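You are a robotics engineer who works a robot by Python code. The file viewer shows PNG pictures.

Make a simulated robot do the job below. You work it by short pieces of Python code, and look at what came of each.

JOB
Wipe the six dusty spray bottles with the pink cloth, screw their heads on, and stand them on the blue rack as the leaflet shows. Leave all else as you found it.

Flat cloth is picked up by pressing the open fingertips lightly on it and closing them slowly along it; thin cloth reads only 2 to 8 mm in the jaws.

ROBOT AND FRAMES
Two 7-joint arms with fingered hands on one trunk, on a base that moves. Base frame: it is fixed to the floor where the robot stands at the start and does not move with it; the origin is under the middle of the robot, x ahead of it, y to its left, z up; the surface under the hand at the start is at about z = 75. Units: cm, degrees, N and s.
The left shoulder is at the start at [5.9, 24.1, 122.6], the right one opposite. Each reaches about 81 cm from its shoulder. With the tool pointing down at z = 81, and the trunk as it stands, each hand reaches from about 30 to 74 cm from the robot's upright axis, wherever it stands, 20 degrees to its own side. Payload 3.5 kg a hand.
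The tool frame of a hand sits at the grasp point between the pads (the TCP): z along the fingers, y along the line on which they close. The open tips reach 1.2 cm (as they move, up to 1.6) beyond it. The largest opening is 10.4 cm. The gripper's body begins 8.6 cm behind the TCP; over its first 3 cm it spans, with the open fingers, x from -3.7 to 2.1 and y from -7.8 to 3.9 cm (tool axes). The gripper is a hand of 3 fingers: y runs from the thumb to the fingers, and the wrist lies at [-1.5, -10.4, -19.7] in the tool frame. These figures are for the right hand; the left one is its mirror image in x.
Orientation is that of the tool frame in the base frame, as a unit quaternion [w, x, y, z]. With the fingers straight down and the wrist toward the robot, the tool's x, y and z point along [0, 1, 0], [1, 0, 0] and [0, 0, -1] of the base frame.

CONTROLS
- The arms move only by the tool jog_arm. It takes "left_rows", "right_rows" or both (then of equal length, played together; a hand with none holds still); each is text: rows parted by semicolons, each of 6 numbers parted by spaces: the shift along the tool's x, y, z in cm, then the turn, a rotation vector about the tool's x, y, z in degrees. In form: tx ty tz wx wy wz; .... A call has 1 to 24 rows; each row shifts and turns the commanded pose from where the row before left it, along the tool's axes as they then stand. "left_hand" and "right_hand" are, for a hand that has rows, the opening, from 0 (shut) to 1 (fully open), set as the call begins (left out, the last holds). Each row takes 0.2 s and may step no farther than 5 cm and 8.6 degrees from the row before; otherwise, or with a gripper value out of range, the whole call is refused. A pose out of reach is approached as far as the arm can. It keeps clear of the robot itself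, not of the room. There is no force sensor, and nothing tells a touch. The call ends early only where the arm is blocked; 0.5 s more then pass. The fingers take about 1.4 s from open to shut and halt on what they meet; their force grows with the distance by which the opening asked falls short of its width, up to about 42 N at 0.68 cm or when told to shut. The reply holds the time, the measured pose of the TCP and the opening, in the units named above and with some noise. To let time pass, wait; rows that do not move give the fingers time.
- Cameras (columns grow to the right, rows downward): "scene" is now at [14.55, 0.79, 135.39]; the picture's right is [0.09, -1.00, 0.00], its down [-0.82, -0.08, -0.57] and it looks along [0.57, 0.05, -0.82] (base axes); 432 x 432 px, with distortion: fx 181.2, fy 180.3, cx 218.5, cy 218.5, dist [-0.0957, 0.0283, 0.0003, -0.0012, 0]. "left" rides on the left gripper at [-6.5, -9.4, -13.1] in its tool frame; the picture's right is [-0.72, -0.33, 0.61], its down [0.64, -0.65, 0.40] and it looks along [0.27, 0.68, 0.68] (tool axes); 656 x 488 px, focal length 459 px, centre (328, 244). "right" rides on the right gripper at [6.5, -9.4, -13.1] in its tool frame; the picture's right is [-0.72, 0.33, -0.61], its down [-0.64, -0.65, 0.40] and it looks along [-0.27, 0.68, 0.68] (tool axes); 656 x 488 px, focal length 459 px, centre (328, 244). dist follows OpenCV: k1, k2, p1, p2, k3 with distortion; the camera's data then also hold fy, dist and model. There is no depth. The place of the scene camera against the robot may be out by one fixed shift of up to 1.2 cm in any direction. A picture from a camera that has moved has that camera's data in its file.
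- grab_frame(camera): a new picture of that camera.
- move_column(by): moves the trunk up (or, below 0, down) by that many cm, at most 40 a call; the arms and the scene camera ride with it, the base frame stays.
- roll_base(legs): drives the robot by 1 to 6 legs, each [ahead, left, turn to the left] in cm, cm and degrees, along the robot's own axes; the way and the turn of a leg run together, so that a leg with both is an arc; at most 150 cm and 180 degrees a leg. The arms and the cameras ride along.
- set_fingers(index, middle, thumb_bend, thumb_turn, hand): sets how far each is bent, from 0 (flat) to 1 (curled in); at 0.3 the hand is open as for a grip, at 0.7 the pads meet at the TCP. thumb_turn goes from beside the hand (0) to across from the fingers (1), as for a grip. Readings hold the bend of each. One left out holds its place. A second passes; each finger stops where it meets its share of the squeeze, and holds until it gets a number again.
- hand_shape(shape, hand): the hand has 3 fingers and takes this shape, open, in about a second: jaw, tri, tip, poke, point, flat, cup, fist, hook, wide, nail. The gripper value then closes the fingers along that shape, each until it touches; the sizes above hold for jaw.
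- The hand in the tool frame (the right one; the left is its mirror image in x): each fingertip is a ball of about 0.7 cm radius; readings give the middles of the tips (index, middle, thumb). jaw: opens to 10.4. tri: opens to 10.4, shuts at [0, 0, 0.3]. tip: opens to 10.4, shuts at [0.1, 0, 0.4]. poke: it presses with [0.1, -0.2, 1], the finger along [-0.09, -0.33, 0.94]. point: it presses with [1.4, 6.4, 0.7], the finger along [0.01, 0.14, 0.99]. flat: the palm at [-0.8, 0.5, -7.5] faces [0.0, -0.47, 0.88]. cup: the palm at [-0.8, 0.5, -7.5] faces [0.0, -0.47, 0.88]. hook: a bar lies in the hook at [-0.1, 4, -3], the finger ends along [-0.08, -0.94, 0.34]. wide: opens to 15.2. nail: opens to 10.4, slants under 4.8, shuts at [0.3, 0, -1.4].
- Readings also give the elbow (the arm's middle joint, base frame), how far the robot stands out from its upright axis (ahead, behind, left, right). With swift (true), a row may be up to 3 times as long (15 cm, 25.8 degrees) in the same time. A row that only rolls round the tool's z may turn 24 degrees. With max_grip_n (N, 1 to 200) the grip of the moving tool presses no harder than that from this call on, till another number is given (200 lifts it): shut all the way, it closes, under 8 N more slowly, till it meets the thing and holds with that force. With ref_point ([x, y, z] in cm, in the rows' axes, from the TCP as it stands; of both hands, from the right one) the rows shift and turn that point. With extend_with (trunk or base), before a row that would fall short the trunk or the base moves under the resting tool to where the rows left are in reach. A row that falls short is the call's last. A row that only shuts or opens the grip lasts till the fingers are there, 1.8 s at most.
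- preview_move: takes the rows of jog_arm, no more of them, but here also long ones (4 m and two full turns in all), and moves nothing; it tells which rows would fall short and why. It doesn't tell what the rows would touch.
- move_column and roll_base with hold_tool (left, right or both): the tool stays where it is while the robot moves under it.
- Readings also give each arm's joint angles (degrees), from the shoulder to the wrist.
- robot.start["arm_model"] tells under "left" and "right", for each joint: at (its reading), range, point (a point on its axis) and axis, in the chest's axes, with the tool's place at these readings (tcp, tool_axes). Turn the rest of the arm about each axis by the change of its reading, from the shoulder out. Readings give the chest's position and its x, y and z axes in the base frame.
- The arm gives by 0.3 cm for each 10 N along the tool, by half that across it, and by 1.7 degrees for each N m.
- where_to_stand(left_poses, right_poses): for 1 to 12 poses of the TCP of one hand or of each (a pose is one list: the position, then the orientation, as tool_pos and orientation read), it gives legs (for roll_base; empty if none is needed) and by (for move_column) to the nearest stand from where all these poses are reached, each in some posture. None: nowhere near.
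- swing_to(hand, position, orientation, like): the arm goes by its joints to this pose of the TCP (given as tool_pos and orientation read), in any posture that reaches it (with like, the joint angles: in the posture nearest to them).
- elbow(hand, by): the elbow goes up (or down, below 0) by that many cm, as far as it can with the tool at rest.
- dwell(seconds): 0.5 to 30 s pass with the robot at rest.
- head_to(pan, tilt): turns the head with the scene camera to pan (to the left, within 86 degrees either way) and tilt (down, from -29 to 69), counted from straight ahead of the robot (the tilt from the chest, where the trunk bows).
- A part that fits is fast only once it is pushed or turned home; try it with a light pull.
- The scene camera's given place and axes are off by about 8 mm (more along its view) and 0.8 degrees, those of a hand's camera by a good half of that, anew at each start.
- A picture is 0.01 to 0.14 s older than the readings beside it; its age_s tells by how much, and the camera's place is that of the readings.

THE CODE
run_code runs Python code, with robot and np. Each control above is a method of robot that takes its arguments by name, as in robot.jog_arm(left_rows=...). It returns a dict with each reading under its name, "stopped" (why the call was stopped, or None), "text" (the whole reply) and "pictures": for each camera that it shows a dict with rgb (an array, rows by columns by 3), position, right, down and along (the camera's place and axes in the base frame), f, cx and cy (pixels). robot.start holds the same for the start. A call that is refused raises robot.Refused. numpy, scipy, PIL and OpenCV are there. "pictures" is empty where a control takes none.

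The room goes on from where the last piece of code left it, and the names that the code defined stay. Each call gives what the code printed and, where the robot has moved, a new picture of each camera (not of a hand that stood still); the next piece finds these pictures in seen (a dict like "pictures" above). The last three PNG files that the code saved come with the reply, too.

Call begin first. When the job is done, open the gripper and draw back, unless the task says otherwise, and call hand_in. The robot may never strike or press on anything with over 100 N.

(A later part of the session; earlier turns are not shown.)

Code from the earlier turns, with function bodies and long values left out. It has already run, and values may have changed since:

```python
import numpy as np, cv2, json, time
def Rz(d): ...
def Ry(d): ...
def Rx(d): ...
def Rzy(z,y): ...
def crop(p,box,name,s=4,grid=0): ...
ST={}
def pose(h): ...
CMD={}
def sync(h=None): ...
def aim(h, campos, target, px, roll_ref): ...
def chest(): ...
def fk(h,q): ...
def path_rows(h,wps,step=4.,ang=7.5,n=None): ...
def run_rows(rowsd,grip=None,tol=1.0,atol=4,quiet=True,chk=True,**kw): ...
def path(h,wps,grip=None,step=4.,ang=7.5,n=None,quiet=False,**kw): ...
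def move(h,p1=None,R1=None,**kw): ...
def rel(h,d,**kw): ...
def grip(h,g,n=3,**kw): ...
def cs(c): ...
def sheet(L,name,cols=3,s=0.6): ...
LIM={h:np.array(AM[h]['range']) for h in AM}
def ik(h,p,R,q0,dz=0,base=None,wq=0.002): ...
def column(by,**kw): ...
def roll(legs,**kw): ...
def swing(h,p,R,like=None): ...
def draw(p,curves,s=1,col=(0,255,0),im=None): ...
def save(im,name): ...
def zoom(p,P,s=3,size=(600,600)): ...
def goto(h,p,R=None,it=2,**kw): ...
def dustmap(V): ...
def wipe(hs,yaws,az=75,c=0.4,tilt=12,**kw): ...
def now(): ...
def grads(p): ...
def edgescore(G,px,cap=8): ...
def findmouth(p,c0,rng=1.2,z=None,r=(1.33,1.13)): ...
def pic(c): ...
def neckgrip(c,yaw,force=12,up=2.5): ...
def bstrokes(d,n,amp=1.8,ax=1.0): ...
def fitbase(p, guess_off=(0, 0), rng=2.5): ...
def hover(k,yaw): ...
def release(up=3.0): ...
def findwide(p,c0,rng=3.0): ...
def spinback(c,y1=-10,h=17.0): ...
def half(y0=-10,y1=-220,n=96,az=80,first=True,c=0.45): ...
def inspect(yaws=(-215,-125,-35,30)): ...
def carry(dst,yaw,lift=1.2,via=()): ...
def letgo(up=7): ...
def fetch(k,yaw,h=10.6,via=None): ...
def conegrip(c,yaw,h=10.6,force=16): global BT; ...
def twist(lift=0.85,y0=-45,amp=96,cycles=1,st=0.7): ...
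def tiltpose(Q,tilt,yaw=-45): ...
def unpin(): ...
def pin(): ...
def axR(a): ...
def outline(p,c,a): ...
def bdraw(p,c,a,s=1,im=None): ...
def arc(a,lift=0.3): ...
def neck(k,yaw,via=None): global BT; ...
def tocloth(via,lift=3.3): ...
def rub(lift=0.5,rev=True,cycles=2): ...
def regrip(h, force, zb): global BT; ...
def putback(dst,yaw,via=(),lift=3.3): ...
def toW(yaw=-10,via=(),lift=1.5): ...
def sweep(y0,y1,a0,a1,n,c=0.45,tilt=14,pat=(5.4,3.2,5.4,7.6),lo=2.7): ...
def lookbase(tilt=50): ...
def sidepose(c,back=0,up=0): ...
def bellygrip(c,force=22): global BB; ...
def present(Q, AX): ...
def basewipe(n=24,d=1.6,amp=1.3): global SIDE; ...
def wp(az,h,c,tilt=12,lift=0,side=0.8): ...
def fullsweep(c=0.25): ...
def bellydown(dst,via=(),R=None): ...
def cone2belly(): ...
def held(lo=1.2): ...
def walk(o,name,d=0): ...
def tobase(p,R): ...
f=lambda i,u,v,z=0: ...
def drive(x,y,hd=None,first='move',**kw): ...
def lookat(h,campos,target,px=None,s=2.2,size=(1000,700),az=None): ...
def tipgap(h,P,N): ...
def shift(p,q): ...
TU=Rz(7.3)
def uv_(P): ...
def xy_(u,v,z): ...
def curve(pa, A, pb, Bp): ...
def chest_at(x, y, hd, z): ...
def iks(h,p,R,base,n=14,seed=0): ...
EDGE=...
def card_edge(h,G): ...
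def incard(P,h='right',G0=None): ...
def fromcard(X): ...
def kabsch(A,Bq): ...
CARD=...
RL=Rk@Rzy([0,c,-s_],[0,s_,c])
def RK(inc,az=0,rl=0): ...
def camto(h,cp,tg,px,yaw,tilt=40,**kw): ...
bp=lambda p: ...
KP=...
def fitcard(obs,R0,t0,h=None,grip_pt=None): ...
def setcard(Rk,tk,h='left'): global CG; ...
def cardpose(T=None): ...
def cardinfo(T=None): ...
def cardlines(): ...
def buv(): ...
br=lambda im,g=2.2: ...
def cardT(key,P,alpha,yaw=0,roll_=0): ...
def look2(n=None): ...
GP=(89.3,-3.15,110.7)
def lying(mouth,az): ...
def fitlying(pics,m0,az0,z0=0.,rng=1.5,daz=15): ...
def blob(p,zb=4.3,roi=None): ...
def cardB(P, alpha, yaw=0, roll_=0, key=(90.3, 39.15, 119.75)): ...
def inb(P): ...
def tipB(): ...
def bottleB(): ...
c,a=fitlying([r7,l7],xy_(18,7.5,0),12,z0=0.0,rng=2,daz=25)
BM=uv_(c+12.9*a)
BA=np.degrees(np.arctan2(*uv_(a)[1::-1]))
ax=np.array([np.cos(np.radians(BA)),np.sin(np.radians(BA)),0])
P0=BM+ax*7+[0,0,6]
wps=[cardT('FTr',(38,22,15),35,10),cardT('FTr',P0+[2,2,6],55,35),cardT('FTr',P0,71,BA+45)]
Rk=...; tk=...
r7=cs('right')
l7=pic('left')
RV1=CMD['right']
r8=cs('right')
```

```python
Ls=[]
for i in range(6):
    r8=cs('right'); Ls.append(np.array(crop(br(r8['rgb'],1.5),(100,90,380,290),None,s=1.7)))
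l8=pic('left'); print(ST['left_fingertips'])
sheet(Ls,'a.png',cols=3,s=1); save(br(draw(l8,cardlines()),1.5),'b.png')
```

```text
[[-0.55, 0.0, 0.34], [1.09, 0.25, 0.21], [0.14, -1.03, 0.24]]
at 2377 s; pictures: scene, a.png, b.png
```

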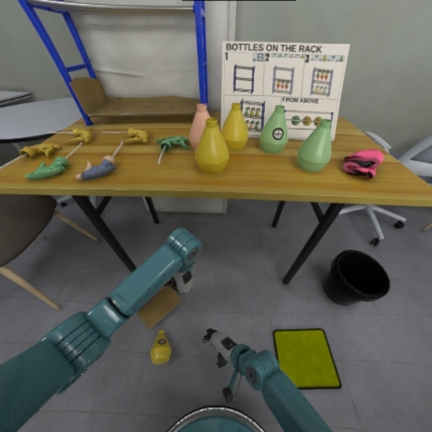

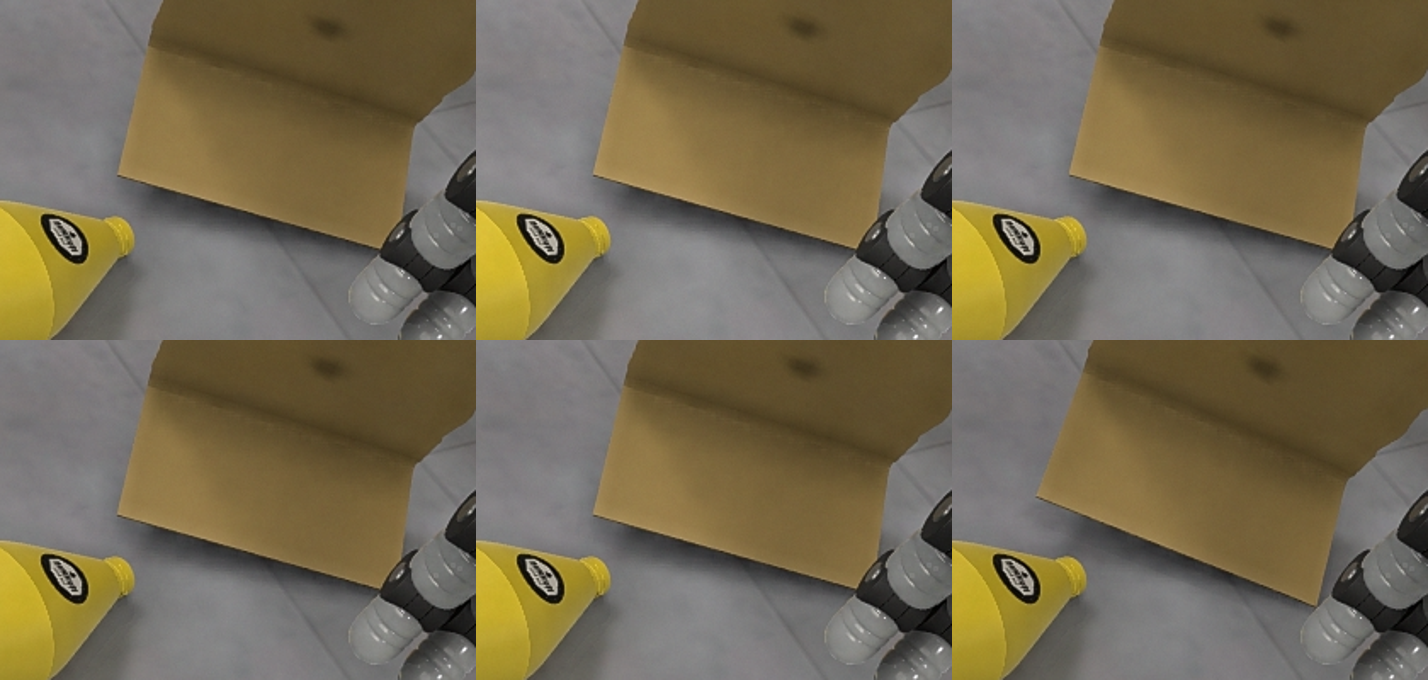

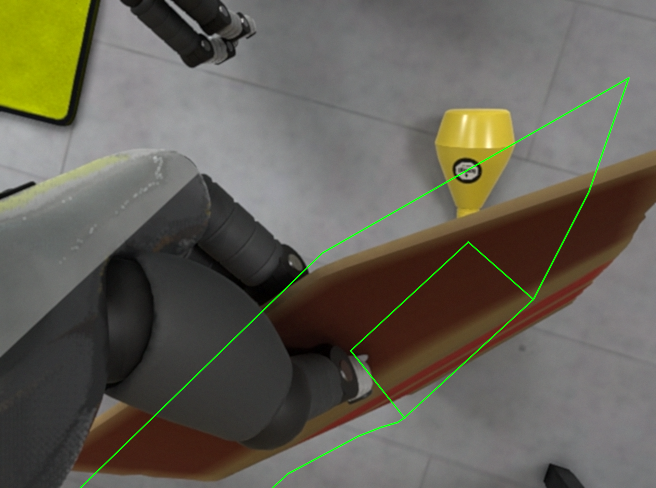

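```python
YB=(c.copy(),a.copy())
path('left',[cardT('FTr',BM+ax*8+[0,0,8],62,BA+30),cardT('FTr',(40,22,20),35,10)],step=2.5,ang=5)
move('right',*RV1)
b=xy_(-50,-5,0); drive(b[0],b[1],7.3)
move('left',*tobase([52,24,52.5],RK(-10)),step=3,ang=5)
column(27.5)
Rrel=Rz(-7.5)@RL; pre_rel=Rz(-7.5)@(np.array([-1.11,22.18,86.38])-[-41.82,0.7,0])
Rh=Rrel@Rx(13); print(Rh[:,2],Rrel[:,2])
print(ST['left_fingertips'],now())
```

```text
left at [11.38  7.19 51.63] err [-0.28  0.15 -0.19] 0.7 deg gap 0.01 q [56.6, 50.4, -100.4, 137.6, -16.1, -102.5, -81.3]
right at [ 22.47 -31.07  37.29] err [-0.14 -0.07  0.19] 0.2 deg gap 5.67 q [34.7, 35.9, -37.7, 81.8, 92.6, -47.9, -54.5]
base [-48.4, -10.97, 7.4] L [-8.82 19.05 51.75] R [  0.35 -19.61  37.19]
left at [-0.01 19.46 52.42] err [-0.09 -0.07 -0.08] 0.4 deg gap 0.01 q [59.6, 54.6, -102.3, 122.3, -41.8, -77.3, -69.4]
chest [-43.12, -10.31, 118.52] [0.9815, 0.1258, -0.1446] L [-0.07 19.49 79.76] R [  0.13 -19.64  64.67]
[ 0.24 -0.79  0.56] [ 0.28 -0.89  0.36]
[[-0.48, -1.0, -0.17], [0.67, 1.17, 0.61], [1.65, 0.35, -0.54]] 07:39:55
at 2392 s; pictures: scene, right, left
```

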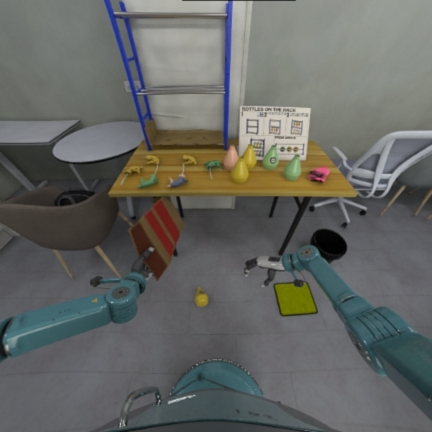

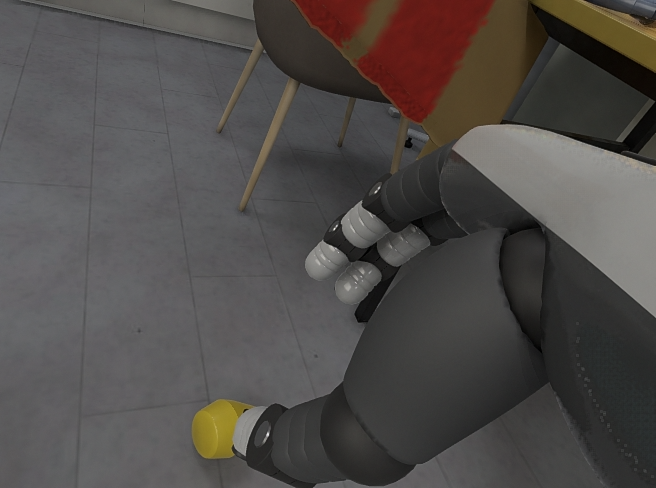

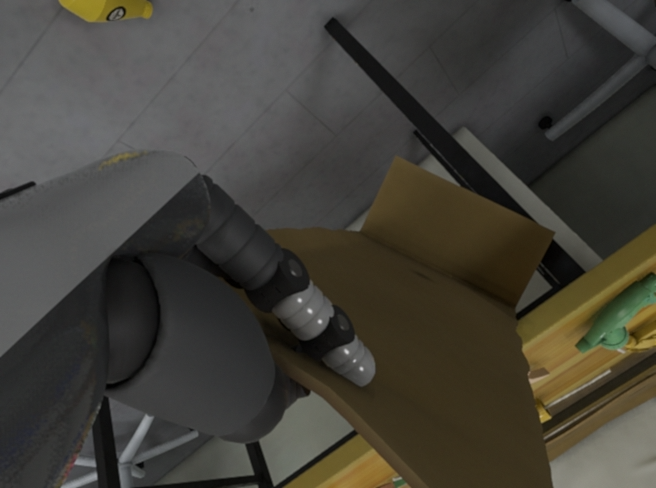

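```python
print(now())
import inspect as I_
print(KP); print(CARD); print(EDGE); print(GP)
ps=pic('scene'); pl=pic('left'); pr=pic('right')
save(ps['rgb'],'s.png'); save(pl['rgb'],'l.png'); save(pr['rgb'],'r.png')
print(ST.keys())
```

```text
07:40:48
{'FTf': (80, 39.15, 119.9), 'FTr': (100.6, 39.15, 119.6), 'Bf': (80, 38.7, 109.3), 'Br': (100.7, 38.7, 109.3), 'kink': (79.6, -0.2, 109.3), 'crest': (91.9, -8.45, 112.0), 'RF': (79.8, -8.5, 112.1), 'RC': (100.1, -8.36, 109.7)}
[[ 80.    38.4  109.4 ]
 [ 80.4   32.7  109.3 ]
 [ 80.    27.6  109.8 ]
 [ 79.5   22.   110.2 ]
 [ 79.7    7.   110.2 ]
 [ 79.6   -0.2  109.4 ]
 [ 79.8   -8.5  112.1 ]
 [ 91.9   -8.45 112.  ]
 [100.1   -8.36 109.7 ]
 [ 99.8   -1.8  109.2 ]
 [100.7   38.5  109.4 ]
 [100.6   39.15 119.6 ]
 [ 80.    39.15 119.9 ]
 [ 80.    38.4  109.4 ]
 [100.7   38.5  109.4 ]]
[[ 74.45  48.45 109.4 ]
 [ 75.59  42.65 109.3 ]
 [ 75.84  37.54 109.8 ]
 [ 76.06  31.92 110.2 ]
 [ 77.2   24.61 110.2 ]
 [ 78.16  17.07 110.2 ]
 [ 78.88   9.9  109.4 ]
 [ 80.23   1.71 112.15]
 [ 92.24   3.2  112.05]
 [ 99.49  12.74 109.6 ]
 [ 94.87  51.17 109.6 ]
 [ 94.81  51.62 119.6 ]
 [ 74.38  49.   119.9 ]
 [ 74.45  48.45 109.4 ]]
(89.3, -3.15, 110.7)
dict_keys(['stopped', 'time', 'left_tool_pos', 'left_orientation', 'left_finger_gap', 'left_shape', 'left_bend', 'left_fingertips', 'left_joint angles', 'left_elbow', 'right_tool_pos', 'right_orientation', 'right_finger_gap', 'right_shape', 'right_bend', 'right_fingertips', 'right_joint angles', 'right_elbow', 'trunk travel left (down, up)', 'robot x, y, heading', 'stands out', 'chest position', 'chest axes', 'head pan, tilt', "right joints allow a turn about the tool's z of", 'taken', "left joints allow a turn about the tool's z of", 'right hand out of reach, approached as far as the arm can',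 'last'])
at 2392 s; pictures: s.png, l.png, r.png
```

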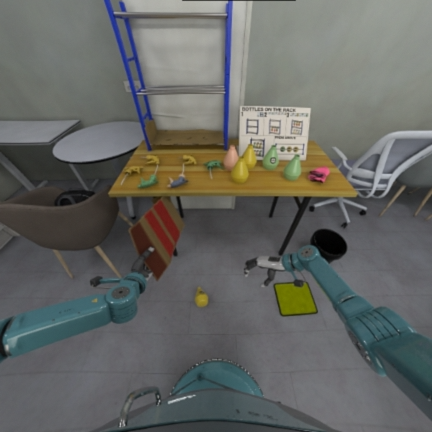

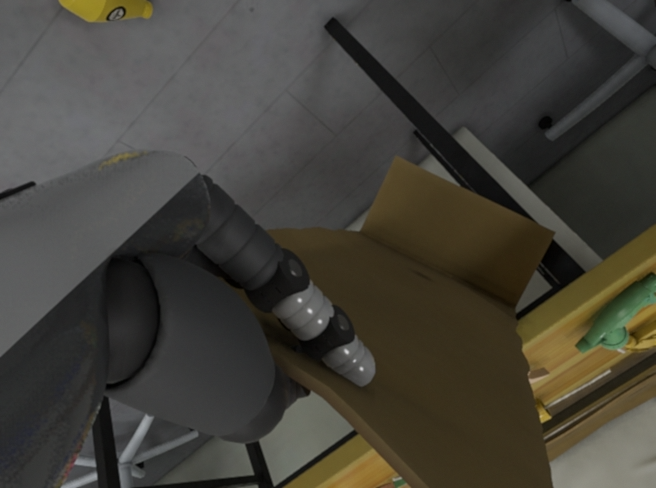

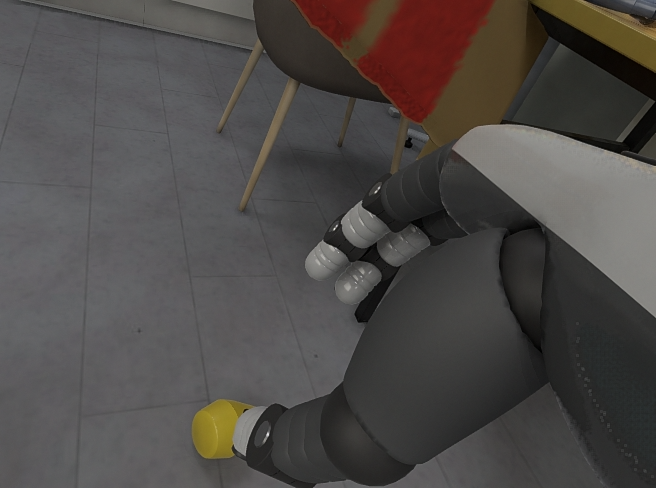

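```python
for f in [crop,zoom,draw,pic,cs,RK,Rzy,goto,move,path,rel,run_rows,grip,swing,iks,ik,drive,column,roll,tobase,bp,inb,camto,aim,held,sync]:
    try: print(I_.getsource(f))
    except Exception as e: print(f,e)
crop(ps,(110,180,210,295),'a.png',8,10)
print({k:ST[k] for k in ST if k.startswith('left') or k.startswith('right')})
```

```text
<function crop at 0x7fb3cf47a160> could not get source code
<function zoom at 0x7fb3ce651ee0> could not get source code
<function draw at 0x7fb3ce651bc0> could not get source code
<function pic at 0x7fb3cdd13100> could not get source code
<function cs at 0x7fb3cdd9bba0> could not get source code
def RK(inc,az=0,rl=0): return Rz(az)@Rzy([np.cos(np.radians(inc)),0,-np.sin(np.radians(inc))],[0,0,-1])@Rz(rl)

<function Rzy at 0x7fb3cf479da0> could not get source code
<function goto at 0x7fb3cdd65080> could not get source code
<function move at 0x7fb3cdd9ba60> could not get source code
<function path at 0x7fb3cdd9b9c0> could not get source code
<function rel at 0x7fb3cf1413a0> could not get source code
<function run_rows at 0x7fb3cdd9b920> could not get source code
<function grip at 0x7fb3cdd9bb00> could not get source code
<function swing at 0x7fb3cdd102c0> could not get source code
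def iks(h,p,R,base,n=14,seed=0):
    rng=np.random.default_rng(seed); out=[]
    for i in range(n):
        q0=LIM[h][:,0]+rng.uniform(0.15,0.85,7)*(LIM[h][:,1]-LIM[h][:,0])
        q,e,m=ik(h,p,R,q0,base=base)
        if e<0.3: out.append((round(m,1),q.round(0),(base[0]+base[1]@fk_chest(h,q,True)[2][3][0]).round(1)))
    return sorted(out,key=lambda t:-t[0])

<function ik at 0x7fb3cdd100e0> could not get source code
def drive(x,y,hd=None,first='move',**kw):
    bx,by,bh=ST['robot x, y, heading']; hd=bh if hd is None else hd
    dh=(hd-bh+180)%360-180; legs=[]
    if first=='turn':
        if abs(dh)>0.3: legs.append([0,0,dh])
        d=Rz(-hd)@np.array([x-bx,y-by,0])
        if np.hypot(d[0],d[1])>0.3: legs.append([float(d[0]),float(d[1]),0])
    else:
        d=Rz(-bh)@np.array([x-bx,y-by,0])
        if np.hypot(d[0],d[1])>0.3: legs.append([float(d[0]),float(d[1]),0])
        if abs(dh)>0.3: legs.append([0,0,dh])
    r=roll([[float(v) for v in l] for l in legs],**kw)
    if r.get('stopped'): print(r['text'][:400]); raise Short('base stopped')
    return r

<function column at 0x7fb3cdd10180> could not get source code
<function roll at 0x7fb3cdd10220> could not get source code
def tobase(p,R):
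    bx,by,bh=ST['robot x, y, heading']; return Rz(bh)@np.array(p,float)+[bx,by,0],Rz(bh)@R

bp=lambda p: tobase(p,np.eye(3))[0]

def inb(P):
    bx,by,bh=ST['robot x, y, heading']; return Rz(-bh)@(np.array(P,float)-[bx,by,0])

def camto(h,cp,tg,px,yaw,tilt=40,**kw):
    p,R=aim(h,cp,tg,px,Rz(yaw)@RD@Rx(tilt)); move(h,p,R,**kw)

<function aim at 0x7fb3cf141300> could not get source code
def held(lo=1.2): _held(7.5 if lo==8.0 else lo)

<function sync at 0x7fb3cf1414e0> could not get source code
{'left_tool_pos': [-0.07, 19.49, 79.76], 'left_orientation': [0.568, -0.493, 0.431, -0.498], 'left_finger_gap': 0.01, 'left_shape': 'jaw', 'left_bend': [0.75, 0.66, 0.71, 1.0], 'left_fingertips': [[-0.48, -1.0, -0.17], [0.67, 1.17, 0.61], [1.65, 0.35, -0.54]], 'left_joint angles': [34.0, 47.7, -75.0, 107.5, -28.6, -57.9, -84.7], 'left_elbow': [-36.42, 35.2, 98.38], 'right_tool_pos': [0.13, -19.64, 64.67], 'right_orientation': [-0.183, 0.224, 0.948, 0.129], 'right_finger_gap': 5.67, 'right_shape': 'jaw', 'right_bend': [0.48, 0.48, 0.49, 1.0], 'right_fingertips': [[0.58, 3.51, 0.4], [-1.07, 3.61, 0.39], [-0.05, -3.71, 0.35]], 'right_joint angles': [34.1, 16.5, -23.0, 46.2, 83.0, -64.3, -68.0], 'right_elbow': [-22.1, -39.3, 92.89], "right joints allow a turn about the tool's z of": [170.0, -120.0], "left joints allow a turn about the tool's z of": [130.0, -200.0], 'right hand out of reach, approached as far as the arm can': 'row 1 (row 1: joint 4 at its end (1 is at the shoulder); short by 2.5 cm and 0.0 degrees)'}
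at 2392 s; pictures: a.png
```

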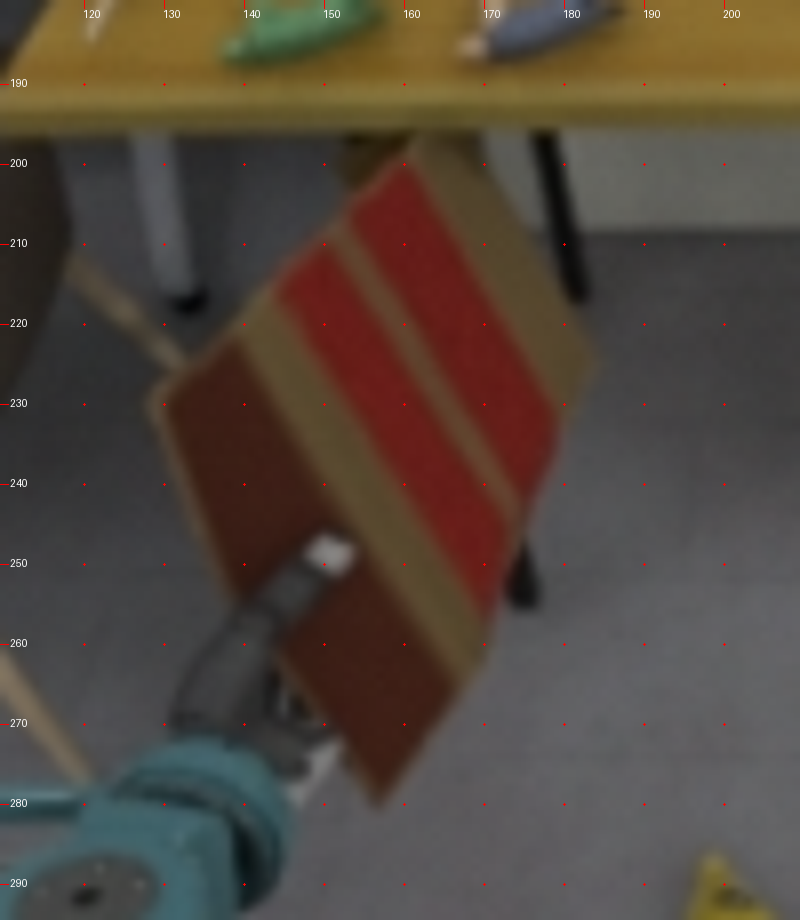

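```python
obs=[(pl,'FTf',(396,156)),(pl,'FTr',(555,232)),(pl,'Bf',(362,230)),(pl,'Br',(516,306)),(ps,'RF',(157,281)),(ps,'RC',(128,230)),(ps,'Bf',(184,224)),(ps,'kink',(170,262))]
R0,t0=cardpose()
Rk,tk=fitcard(obs,R0,t0,'left',GP)
setcard(Rk,tk,'left'); cardinfo()
print({k:uv_(Rk@np.array(v)+tk).round(1).tolist() for k,v in KP.items()})
print('card axes in uv',(TU.T@Rk).round(2))
p,R=pose('left'); print('TCP in card',Rk.T@(p-tk)); print('tool axes in card',(Rk.T@R).round(2))
for t in ST['left_fingertips']: print(Rk.T@(p+R@np.array(t)-tk))
import inspect as I_
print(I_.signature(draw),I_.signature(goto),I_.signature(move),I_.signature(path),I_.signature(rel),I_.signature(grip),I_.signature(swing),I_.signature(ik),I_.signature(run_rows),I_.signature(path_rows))
ims=[draw(q,cardlines()) for q in (ps,pl,pr)]
```

```text
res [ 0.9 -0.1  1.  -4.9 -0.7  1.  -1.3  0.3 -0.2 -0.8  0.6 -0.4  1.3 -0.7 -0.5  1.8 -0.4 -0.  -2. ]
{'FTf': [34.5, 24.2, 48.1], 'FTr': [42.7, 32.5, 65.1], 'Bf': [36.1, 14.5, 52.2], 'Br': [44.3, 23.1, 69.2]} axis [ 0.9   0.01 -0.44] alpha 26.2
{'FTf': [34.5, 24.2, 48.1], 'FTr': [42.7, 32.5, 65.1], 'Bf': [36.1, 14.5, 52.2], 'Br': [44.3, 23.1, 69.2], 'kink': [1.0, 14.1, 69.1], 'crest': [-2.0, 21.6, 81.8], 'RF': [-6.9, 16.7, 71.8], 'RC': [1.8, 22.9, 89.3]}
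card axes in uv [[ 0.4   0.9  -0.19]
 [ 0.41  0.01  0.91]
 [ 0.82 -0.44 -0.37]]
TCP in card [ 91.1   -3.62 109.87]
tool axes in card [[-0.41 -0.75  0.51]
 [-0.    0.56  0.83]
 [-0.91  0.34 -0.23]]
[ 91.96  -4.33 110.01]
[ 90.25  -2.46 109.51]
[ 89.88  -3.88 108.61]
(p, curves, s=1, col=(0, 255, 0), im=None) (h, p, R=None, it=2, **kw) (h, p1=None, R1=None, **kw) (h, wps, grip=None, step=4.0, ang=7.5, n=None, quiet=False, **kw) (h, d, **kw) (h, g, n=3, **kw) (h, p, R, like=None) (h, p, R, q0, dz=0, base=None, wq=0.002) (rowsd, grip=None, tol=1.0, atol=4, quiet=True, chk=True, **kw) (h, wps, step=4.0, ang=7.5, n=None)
at 2392 s; pictures: none, as the robot has not moved
```

```python
bx,by,bh=ST['robot x, y, heading']
ql=np.array(ST['left_joint angles']); qr=np.array(ST['right_joint angles'])
print(LIM['left'],LIM['right'])
pL,RL=pose('left'); RB=Rz(bh)
RGc=np.array(Rzy([1,0,0],[0,0,1])); print(RGc.round(2))
def ho(P,pitch,yaw,gy=20):
    RLn=RB@Rz(yaw)@Ry(pitch)@RB.T@RL; pLn=bp(P)
    Rc,tc=cardpose((pLn,RLn))
    pR=Rc@np.array([84.8,gy,109.7])+tc; RR=Rc@RGc
    return pLn,RLn,pR,RR
print(inb(pL))
for P in [(48,20,85),(48,15,92),(42,12,88),(42,15,95)]:
  for pitch in (35,50,64):
    for yaw in (-20,0,20):
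        pLn,RLn,pR,RR=ho(P,pitch,yaw)
        q,e,m=ik('left',pLn,RLn,ql)
        s=iks('right',pR,RR,chest(),n=5)
        s2=iks('right',pR-10*RR[:,2],RR,chest(),n=5)
        print(P,pitch,yaw,'L',round(e,1),round(m),q.round(0),'R',inb(pR).round(0),s[0][:2] if s else None, s2[0][0] if s2 else None)
```

```text
[[ -66.  170.]
 [ -23.  147.]
 [-147.  147.]
 [   2.  144.]
 [-164.  164.]
 [-115.  115.]
 [-172.  172.]] [[ -66.  170.]
 [ -23.  147.]
 [-147.  147.]
 [   2.  144.]
 [-164.  164.]
 [-115.  115.]
 [-172.  172.]]
[[0. 0. 1.]
 [1. 0. 0.]
 [0. 1. 0.]]
[51.85 23.98 79.76]
(48, 20, 85) 35 -20 L 0.0 19 [  69.   57.  -89.  125.   41.  -65. -122.] R [53. 15. 62.] None None
(48, 20, 85) 35 0 L 0.0 19 [  67.   49.  -86.  125.   36.  -80. -100.] R [54. 17. 62.] None None
(48, 20, 85) 35 20 L 0.0 24 [ 72.  40. -92. 120.  38. -90. -77.] R [55. 20. 62.] None None
(48, 20, 85) 50 -20 L 0.0 27 [  80.   51.  -93.  117.   63.  -73. -130.] R [47. 17. 61.] None None
(48, 20, 85) 50 0 L 0.0 28 [  78.   46.  -91.  116.   60.  -80. -107.] R [48. 17. 61.] None None
(48, 20, 85) 50 20 L 0.0 31 [ 80.  41. -92. 113.  61. -84. -85.] R [49. 18. 61.] None None
(48, 20, 85) 64 -20 L 0.0 34 [  86.   43.  -95.  106.   80.  -81. -136.] R [42. 20. 61.] None None
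(48, 20, 85) 64 0 L 0.0 33 [  85.   42.  -93.  104.   79.  -82. -116.] R [42. 17. 61.] None None
(48, 20, 85) 64 20 L 0.0 32 [ 83.  40. -91. 102.  79. -83. -97.] R [44. 16. 61.] None None
(48, 15, 92) 35 -20 L 0.0 14 [  83.   49.  -91.  130.   51.  -75. -115.] R [53. 10. 69.] None None
(48, 15, 92) 35 0 L 0.0 16 [ 87.  40. -95. 128.  49. -86. -89.] R [54. 12. 69.] None None
(48, 15, 92) 35 20 L 0.0 23 [  95.   30. -103.  121.   56.  -90.  -65.] R [55. 15. 69.] None None
(48, 15, 92) 50 -20 L 0.0 24 [  93.   43.  -94.  120.   73.  -79. -122.] R [47. 12. 68.] None None
(48, 15, 92) 50 0 L 0.0 26 [ 94.  38. -96. 118.  72. -83. -98.] R [48. 12. 68.] None None
(48, 15, 92) 50 20 L 0.0 30 [ 96.  32. -98. 113.  74. -85. -77.] R [49. 13. 68.] None None
(48, 15, 92) 64 -20 L 0.0 29 [  97.   36.  -96.  107.   89.  -86. -129.] R [42. 15. 68.] (10.3, array([  28.,  -13.,  -95.,   31., -109.,  -53.,   61.])) 18.4
(48, 15, 92) 64 0 L 0.0 30 [  97.   34.  -95.  105.   90.  -85. -109.] R [42. 12. 68.] (23.6, array([ 29.,   1., -81.,  42.,  28.,  42., -90.])) 37.0
(48, 15, 92) 64 20 L 0.0 30 [ 96.  33. -94. 103.  90. -85. -90.] R [44. 11. 68.] (15.4, array([ 38.,  -5., -82.,  17.,  -0.,  63., -60.])) 43.4
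(42, 12, 88) 35 -20 L 0.0 7 [  73.   44.  -94.  137.   37.  -82. -104.] R [47.  7. 65.] None None
(42, 12, 88) 35 0 L 0.0 11 [  81.   33. -101.  133.   40.  -92.  -76.] R [48.  9. 65.] None None
(42, 12, 88) 35 20 L 0.0 18 [  91.   21. -110.  126.   51.  -93.  -50.] R [49. 12. 65.] None None
(42, 12, 88) 50 -20 L 0.0 15 [  86.   39.  -98.  129.   62.  -81. -107.] R [41.  9. 64.] None None
(42, 12, 88) 50 0 L 0.0 18 [ 88.  33. -99. 126.  63. -84. -84.] R [42.  9. 64.] None None
(42, 12, 88) 50 20 L 0.0 23 [  91.   27. -102.  121.   67.  -86.  -63.] R [43. 10. 64.] None None
(42, 12, 88) 64 -20 L 0.0 27 [  92.   34.  -99.  117.   82.  -83. -116.] R [36. 12. 64.] (6.7, array([  17.,  -16.,  -78.,   16.,   44.,   61., -108.])) 15.1
(42, 12, 88) 64 0 L 0.0 29 [ 91.  32. -97. 115.  82. -83. -96.] R [36.  9. 64.] (24.3, array([ 22.,   1., -80.,  37.,  24.,  50., -91.])) 36.5
(42, 12, 88) 64 20 L 0.0 31 [ 90.  30. -96. 113.  82. -83. -76.] R [38.  8. 64.] (11.9, array([ 31.,  -4., -81.,  14.,  -1.,  69., -67.])) 43.2
(42, 15, 95) 35 -20 L 0.2 0 [  87.   52.  -92.  144.   52.  -82. -105.] R [47. 10. 72.] None None
(42, 15, 95) 35 0 L 0.0 3 [  98.   39. -102.  141.   54.  -89.  -75.] R [48. 12. 72.] None None
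(42, 15, 95) 35 20 L 0.0 10 [ 107.   27. -110.  134.   64.  -90.  -50.] R [49. 15. 72.] None None
(42, 15, 95) 50 -20 L 0.0 10 [  98.   46.  -95.  134.   76.  -82. -111.] R [41. 12. 71.] (13.2, array([  27.,  -10.,  -97.,   33., -112.,  -60.,   52.])) 14.8
(42, 15, 95) 50 0 L 0.0 12 [101.  40. -98. 132.  76. -85. -87.] R [42. 12. 71.] (20.4, array([ 28.,  -3., -79.,  35.,  22.,  52., -99.])) 30.5
(42, 15, 95) 50 20 L 0.0 17 [ 104.   34. -101.  127.   79.  -86.  -66.] R [43. 13. 71.] None 31.9
(42, 15, 95) 64 -20 L 0.0 22 [ 102.   40.  -97.  122.   93.  -87. -119.] R [36. 15. 71.] (21.0, array([  20.,   -2.,  -90.,   58., -105.,  -50.,   40.])) 23.9
(42, 15, 95) 64 0 L 0.0 24 [102.  38. -96. 120.  93. -86. -98.] R [36. 12. 71.] (33.0, array([  20.,   10.,  -77.,   67.,   31.,   30., -104.])) 42.1
(42, 15, 95) 64 20 L 0.0 26 [101.  37. -96. 118.  93. -85. -79.] R [38. 11. 71.] (37.6, array([ 34.,  15., -87.,  61.,   8.,  40., -69.])) 52.7
at 2392 s; pictures: none, as the robot has not moved
```

```python
wps=[ho((50.5,23.5,80),15,0)[:2],ho((47,20,87),45,3)[:2],ho((44,15,97),64,10)[:2]]
sync('left')
r=path('left',wps,step=1.6,ang=3.2)
print(ST['left_joint angles'],ST['left_fingertips'],ST['left_elbow'],inb(pose('left')[0]))
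ps=pic('scene'); pl=pic('left'); pr=pic('right')
for q,n in ((ps,'s.png'),(pl,'l.png'),(pr,'r.png')): save(draw(q,cardlines()),n)
```

```text
left at [-7.08  9.55 96.91] err [-0.38 -0.02 -0.09] 2.1 deg gap 0.01 q [85.7, 35.9, -74.1, 117.3, 85.5, -101.9, -90.6]
[85.7, 35.9, -74.1, 117.3, 85.5, -101.9, -90.6] [[-0.39, -1.27, -0.23], [0.91, 0.84, 0.43], [1.76, 0.28, -0.51]] [-20.52, 32.51, 113.36] [43.62 15.03 96.91]
at 2397 s; pictures: scene, left, s.png, l.png, r.png
```

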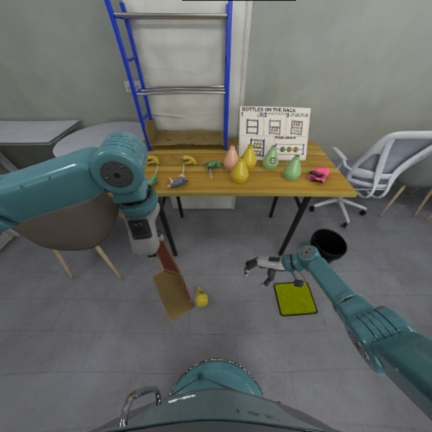

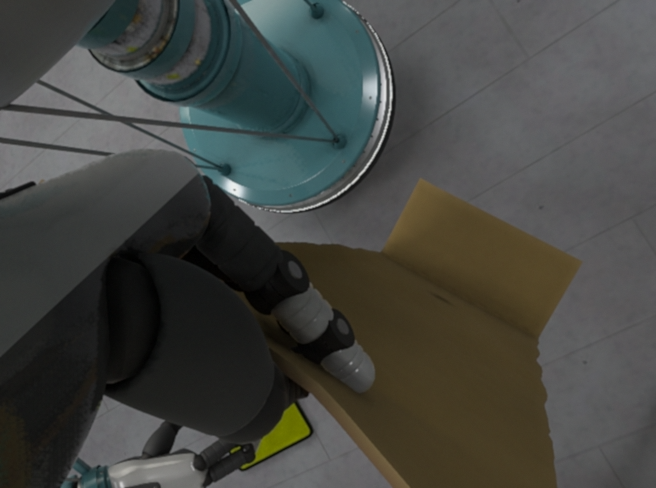

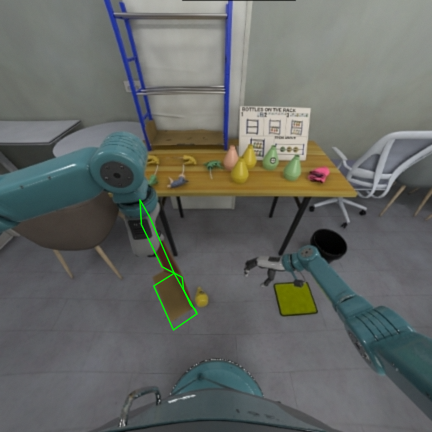

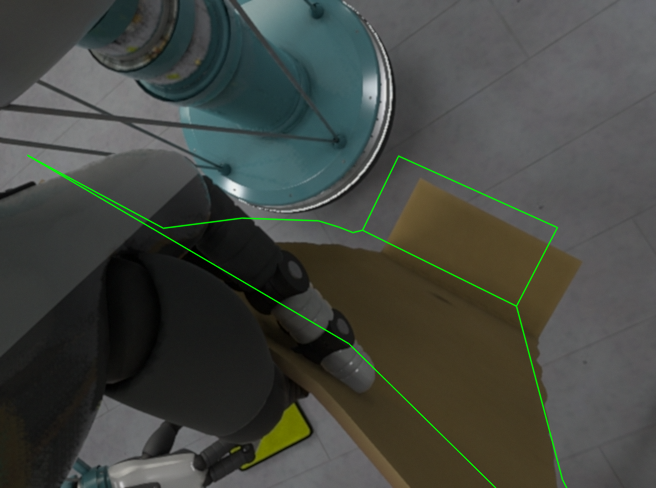

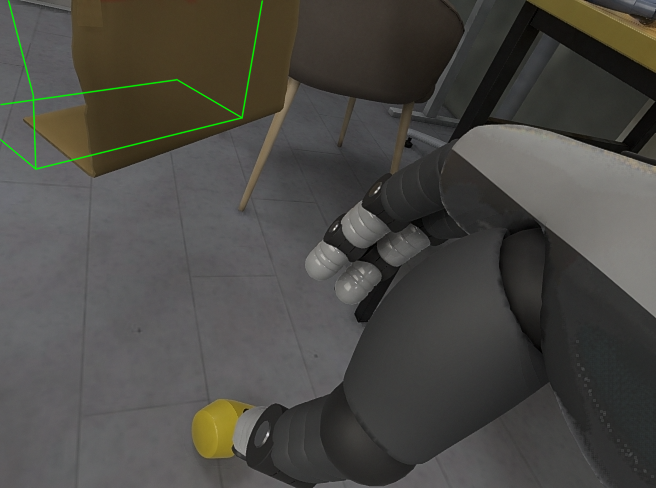

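```python
obs=[(pl,'FTf',(420,180)),(pl,'FTr',(581,262)),(pl,'Bf',(382,252)),(pl,'Br',(538,338)),(pr,'Bf',(94,177)),(pr,'Br',(283,109)),(pr,'FTf',(23,119)),(ps,'FTf',(172,321)),(ps,'FTr',(153,278)),(ps,'Bf',(195,307))]
R0,t0=cardpose()
Rk,tk=fitcard(obs,R0,t0,'left',(91.1,-3.6,109.9))
setcard(Rk,tk,'left')
print({k:inb(Rk@np.array(v)+tk).round(1).tolist() for k,v in KP.items()})
print('card axes in robot',(RB.T@Rk).round(2))
pR=Rk@np.array([84.8,20,109.8])+tk; RR=Rk@RGc
print(inb(pR),inb(pose('right')[0]))
for d in (0,7,14): print(d,iks('right',pR-d*RR[:,2],RR,chest(),n=10)[:4])
print(ST['right_joint angles'])
```

```text
res [ 0.3 -0.7  0.9 -4.  -0.8  0.4 -2.4  0.2 -0.1 -0.2 -2.7  0.2  2.1  0.   0.7 -2.2  0.7 -2.7  0.9 -2.8 -0.5 -1.   0.3]
{'FTf': [34.2, 18.2, 53.0], 'FTr': [51.6, 28.9, 55.8], 'Bf': [39.8, 9.2, 53.9], 'Br': [57.1, 20.3, 56.7], 'kink': [34.2, 7.5, 92.3], 'crest': [41.9, 16.1, 102.1], 'RF': [31.8, 9.7, 100.5], 'RC': [50.0, 18.5, 103.2]}
card axes in robot [[ 0.83  0.14 -0.53]
 [ 0.53  0.04  0.84]
 [ 0.13 -0.99 -0.04]]
[41.02 11.49 73.02] [ 47.01 -14.87  64.66]
0 [(32.5, array([ 31.,   9., -82.,  57.,  20.,  41., -89.]), array([-26. , -34.6,  90.5])), (25.2, array([ 15.,   2., -47.,  57., -34.,  43., -61.]), array([-32.6, -32.3,  88.5])), (23.3, array([ 14.,   0., -42.,  57., -41.,  45., -58.]), array([-33.5, -31.6,  88.4])), (20.8, array([ 12.,  -2., -36.,  57., -50.,  47., -54.]), array([-34.5, -30.6,  88.3]))]
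7 [(41.0, array([ 23.,  18., -80.,  68.,  18.,  40., -94.]), array([-29.5, -39.5,  89.7])), (36.4, array([  39.,   16., -111.,   68., -124.,  -51.,   67.]), array([-23.1, -38. ,  92.3])), (28.3, array([  2.,   5., -37.,  68., -47.,  47., -57.]), array([-39.2, -35.1,  88. ])), (25.5, array([ -0.,   3., -31.,  68., -54.,  50., -54.]), array([-40.1, -34. ,  88. ]))]
14 [(47.6, array([ 14.,  25., -78.,  74.,  15.,  43., -97.]), array([-33.2, -43.4,  89.9])), (35.6, array([  34.,   23., -111.,   74., -127.,  -54.,   62.]), array([-25.6, -41.8,  91.8])), (31.8, array([ -9.,   9., -32.,  74., -50.,  52., -59.]), array([-44.1, -37.9,  88.8])), (29.1, array([-10.,   6., -27.,  74., -55.,  55., -57.]), array([-45. , -36.8,  88.9]))]
[34.3, 16.4, -23.0, 45.5, 83.1, -64.3, -68.5]
at 2397 s; pictures: none, as the robot has not moved
```

```python
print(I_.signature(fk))
qr=np.array(ST['right_joint angles'])
pre=pR-14*RR[:,2]
qt,e,m=ik('right',pre,RR,np.array([14,25,-78,74,15,43,-97.]))
print(qt,e,m)
for s in np.linspace(0,1,9):
    o=fk('right',qr+s*(qt-qr)); p_,R_=o[0],o[1]
    pts=[p_,p_+R_@[0,6,0],p_+R_@[0,-6,0],p_+R_@[6.5,-9.4,-13.1]]
    print(round(s,2),inb(p_).round(0),[ (Rk.T@(x-tk)).round(0).tolist() for x in pts])
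```

```text
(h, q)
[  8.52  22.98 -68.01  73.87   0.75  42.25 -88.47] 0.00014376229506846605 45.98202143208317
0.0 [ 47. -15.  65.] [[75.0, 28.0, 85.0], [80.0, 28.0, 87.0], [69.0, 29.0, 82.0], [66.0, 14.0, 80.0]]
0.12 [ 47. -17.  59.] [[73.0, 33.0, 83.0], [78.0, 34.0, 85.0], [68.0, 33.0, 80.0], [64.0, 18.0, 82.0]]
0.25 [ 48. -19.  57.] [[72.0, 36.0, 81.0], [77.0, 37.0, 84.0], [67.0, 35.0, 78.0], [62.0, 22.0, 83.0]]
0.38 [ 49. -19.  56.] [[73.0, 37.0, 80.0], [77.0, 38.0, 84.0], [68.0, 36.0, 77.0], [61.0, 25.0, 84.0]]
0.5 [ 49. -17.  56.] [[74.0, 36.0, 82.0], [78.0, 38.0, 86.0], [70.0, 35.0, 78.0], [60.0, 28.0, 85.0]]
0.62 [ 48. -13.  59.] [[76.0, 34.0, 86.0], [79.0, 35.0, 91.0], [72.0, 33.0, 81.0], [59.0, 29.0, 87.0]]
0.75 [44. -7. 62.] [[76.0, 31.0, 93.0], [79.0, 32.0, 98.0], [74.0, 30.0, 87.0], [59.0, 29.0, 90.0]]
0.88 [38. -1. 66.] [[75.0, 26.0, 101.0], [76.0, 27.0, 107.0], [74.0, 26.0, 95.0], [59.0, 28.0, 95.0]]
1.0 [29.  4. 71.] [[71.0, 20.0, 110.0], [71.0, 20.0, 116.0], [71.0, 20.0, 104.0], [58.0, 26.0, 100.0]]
at 2397 s; pictures: none, as the robot has not moved
```

```python
swing('right',pre,RR,like=[float(v) for v in qt.round(0)])
sync('right'); grip('right',0.9,n=2)
print(ST['right_joint angles'],ST['left_fingertips'])
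ps=pic('scene'); pl=pic('left'); pr=pic('right')
for q,n in ((ps,'s.png'),(pl,'l.png'),(pr,'r.png')): save(draw(q,cardlines()),n)
```

```text
right swung to [-19.83  -3.25  71.06] (array([ 0.  , -0.05, -0.08]), np.float64(0.36878656256032877)) [7.3, 22.0, -65.8, 73.0, -2.0, 42.8, -86.8]
right gap 9.54 tips [[0.64, 5.39, 0.41], [-1.19, 5.42, 0.37], [0.02, -5.5, 0.31]] bend [0.33, 0.34, 0.34, 0.98]
[7.3, 22.0, -65.8, 73.0, -2.0, 42.8, -86.8] [[-0.39, -1.27, -0.23], [0.91, 0.84, 0.43], [1.76, 0.28, -0.51]]
at 2403 s; pictures: scene, right, s.png, l.png, r.png
```

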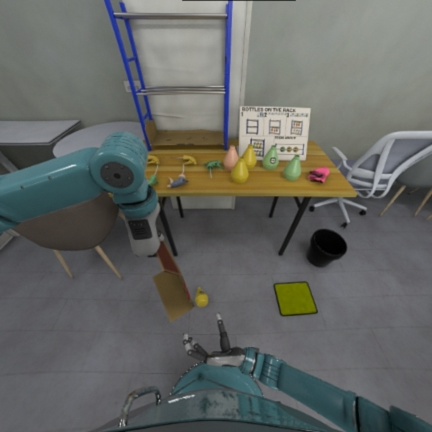

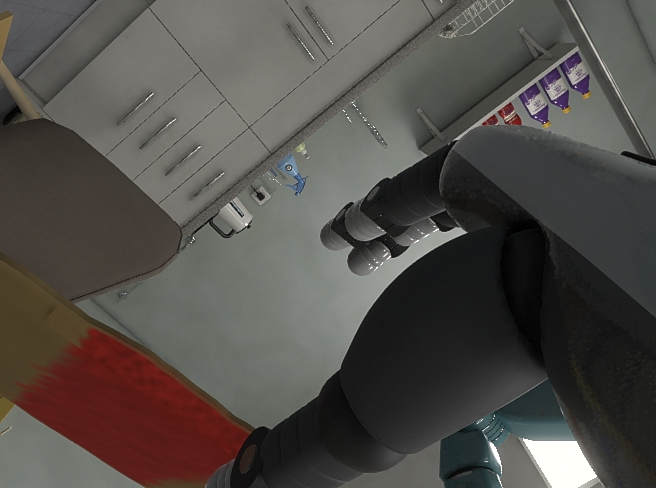

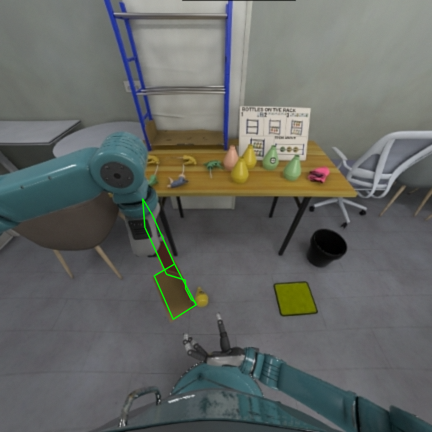

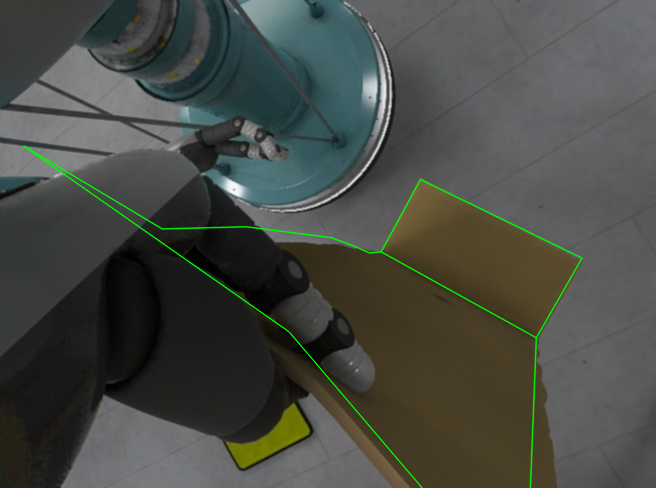

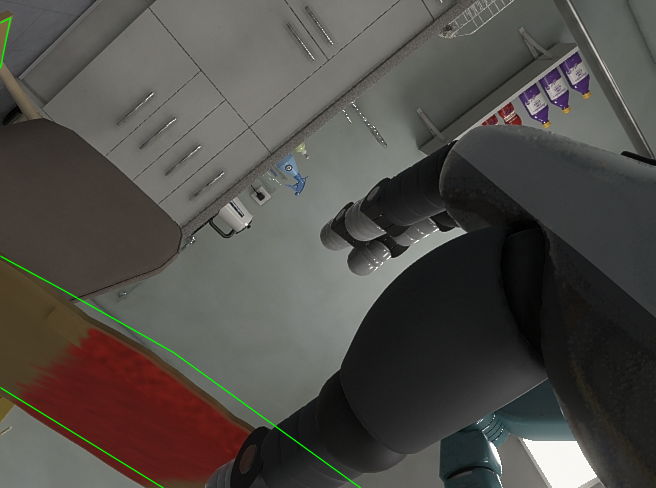

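```python
pR=Rk@np.array([85.2,19.5,109.5])+tk
move('right',pR,RR,step=2.0)
grip('right',0.0,n=9,max_grip_n=25)
print(ST['right_fingertips'],ST['left_fingertips'])
ps=pic('scene'); pl=pic('left'); pr=pic('right')
for q,n in ((ps,'s.png'),(pl,'l.png'),(pr,'r.png')): save(draw(q,cardlines()),n)
```

```text
right at [-8.69  5.82 73.7 ] err [0.08 0.11 0.11] 0.3 deg gap 9.54 q [24.6, 8.0, -67.4, 57.8, -3.3, 38.7, -75.6]
right gap 0.0 tips [[0.36, 0.31, 0.23], [-1.26, 0.33, 0.46], [-0.19, -0.93, 0.25]] bend [0.71, 0.71, 0.69, 1.0]
[[0.36, 0.31, 0.23], [-1.26, 0.33, 0.46], [-0.19, -0.93, 0.25]] [[-0.39, -1.27, -0.23], [0.91, 0.84, 0.43], [1.76, 0.28, -0.51]]
at 2410 s; pictures: scene, right, s.png, l.png, r.png
```

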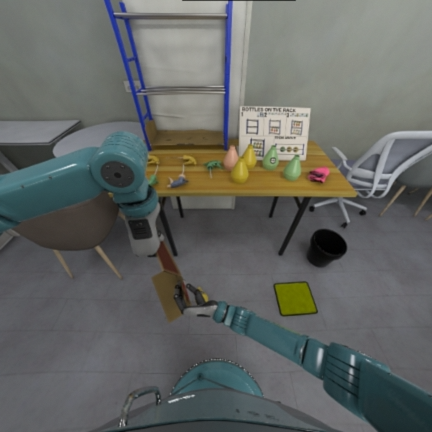

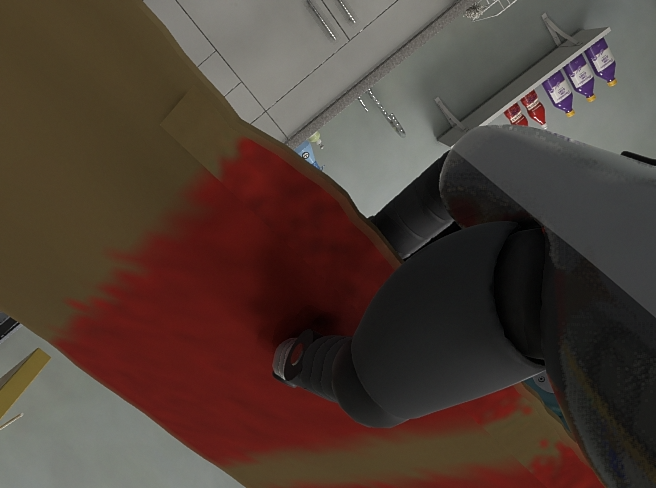

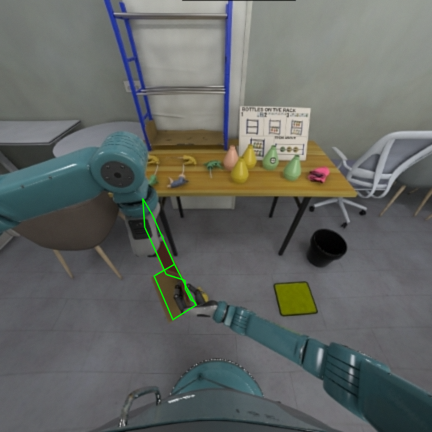

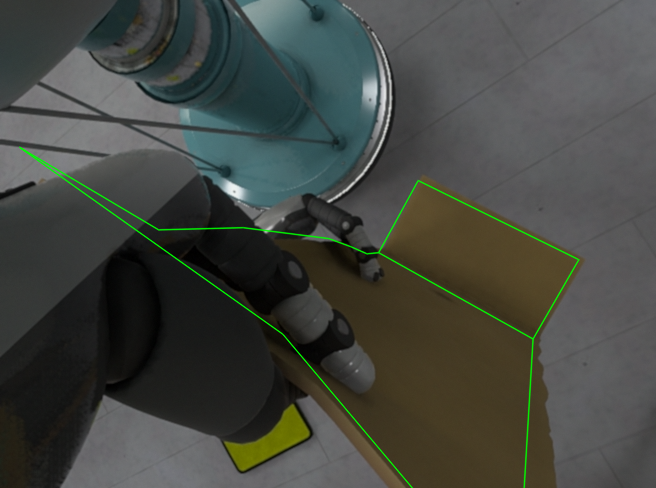

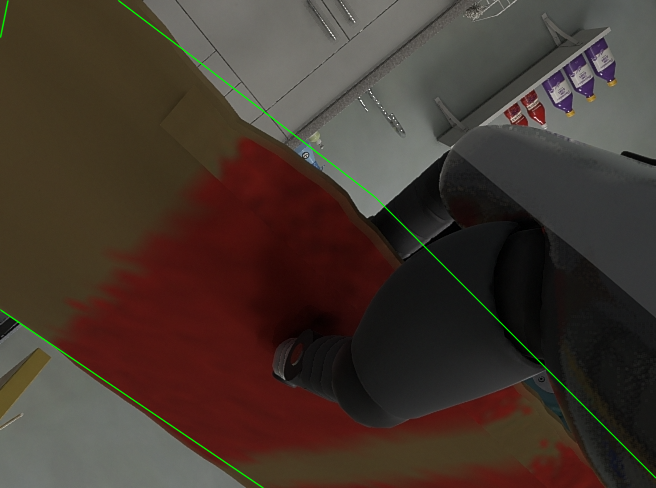

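```python
Rk,tk=cardpose()
sync('left')
grip('left',0.25,n=4); grip('left',0.6,n=4)
print(ST['right_fingertips'],ST['left_fingertips'])
p,R=pose('left')
print('left tool z in card',Rk.T@R[:,2])
setcard(Rk,tk,'right')
ps=pic('scene'); pl=pic('left'); pr=pic('right')
for q,n in ((ps,'s.png'),(pl,'l.png'),(pr,'r.png')): save(draw(q,cardlines()),n)
```

```text
left gap 2.05 tips [[-0.63, 0.84, 0.07], [1.0, 2.32, 0.45], [0.11, -1.16, 0.05]] bend [0.71, 0.58, 0.63, 1.0]
left gap 6.18 tips [[-0.57, 3.84, 0.36], [1.13, 3.89, 0.33], [0.01, -3.93, 0.28]] bend [0.46, 0.45, 0.46, 1.0]
[[0.33, 0.28, 0.36], [-1.2, 0.25, 0.3], [-0.06, -0.78, 0.33]] [[-0.57, 3.84, 0.36], [1.13, 3.89, 0.33], [0.01, -3.93, 0.28]]
left tool z in card [ 0.43  0.88 -0.19]
at 2415 s; pictures: scene, left, s.png, l.png, r.png
```

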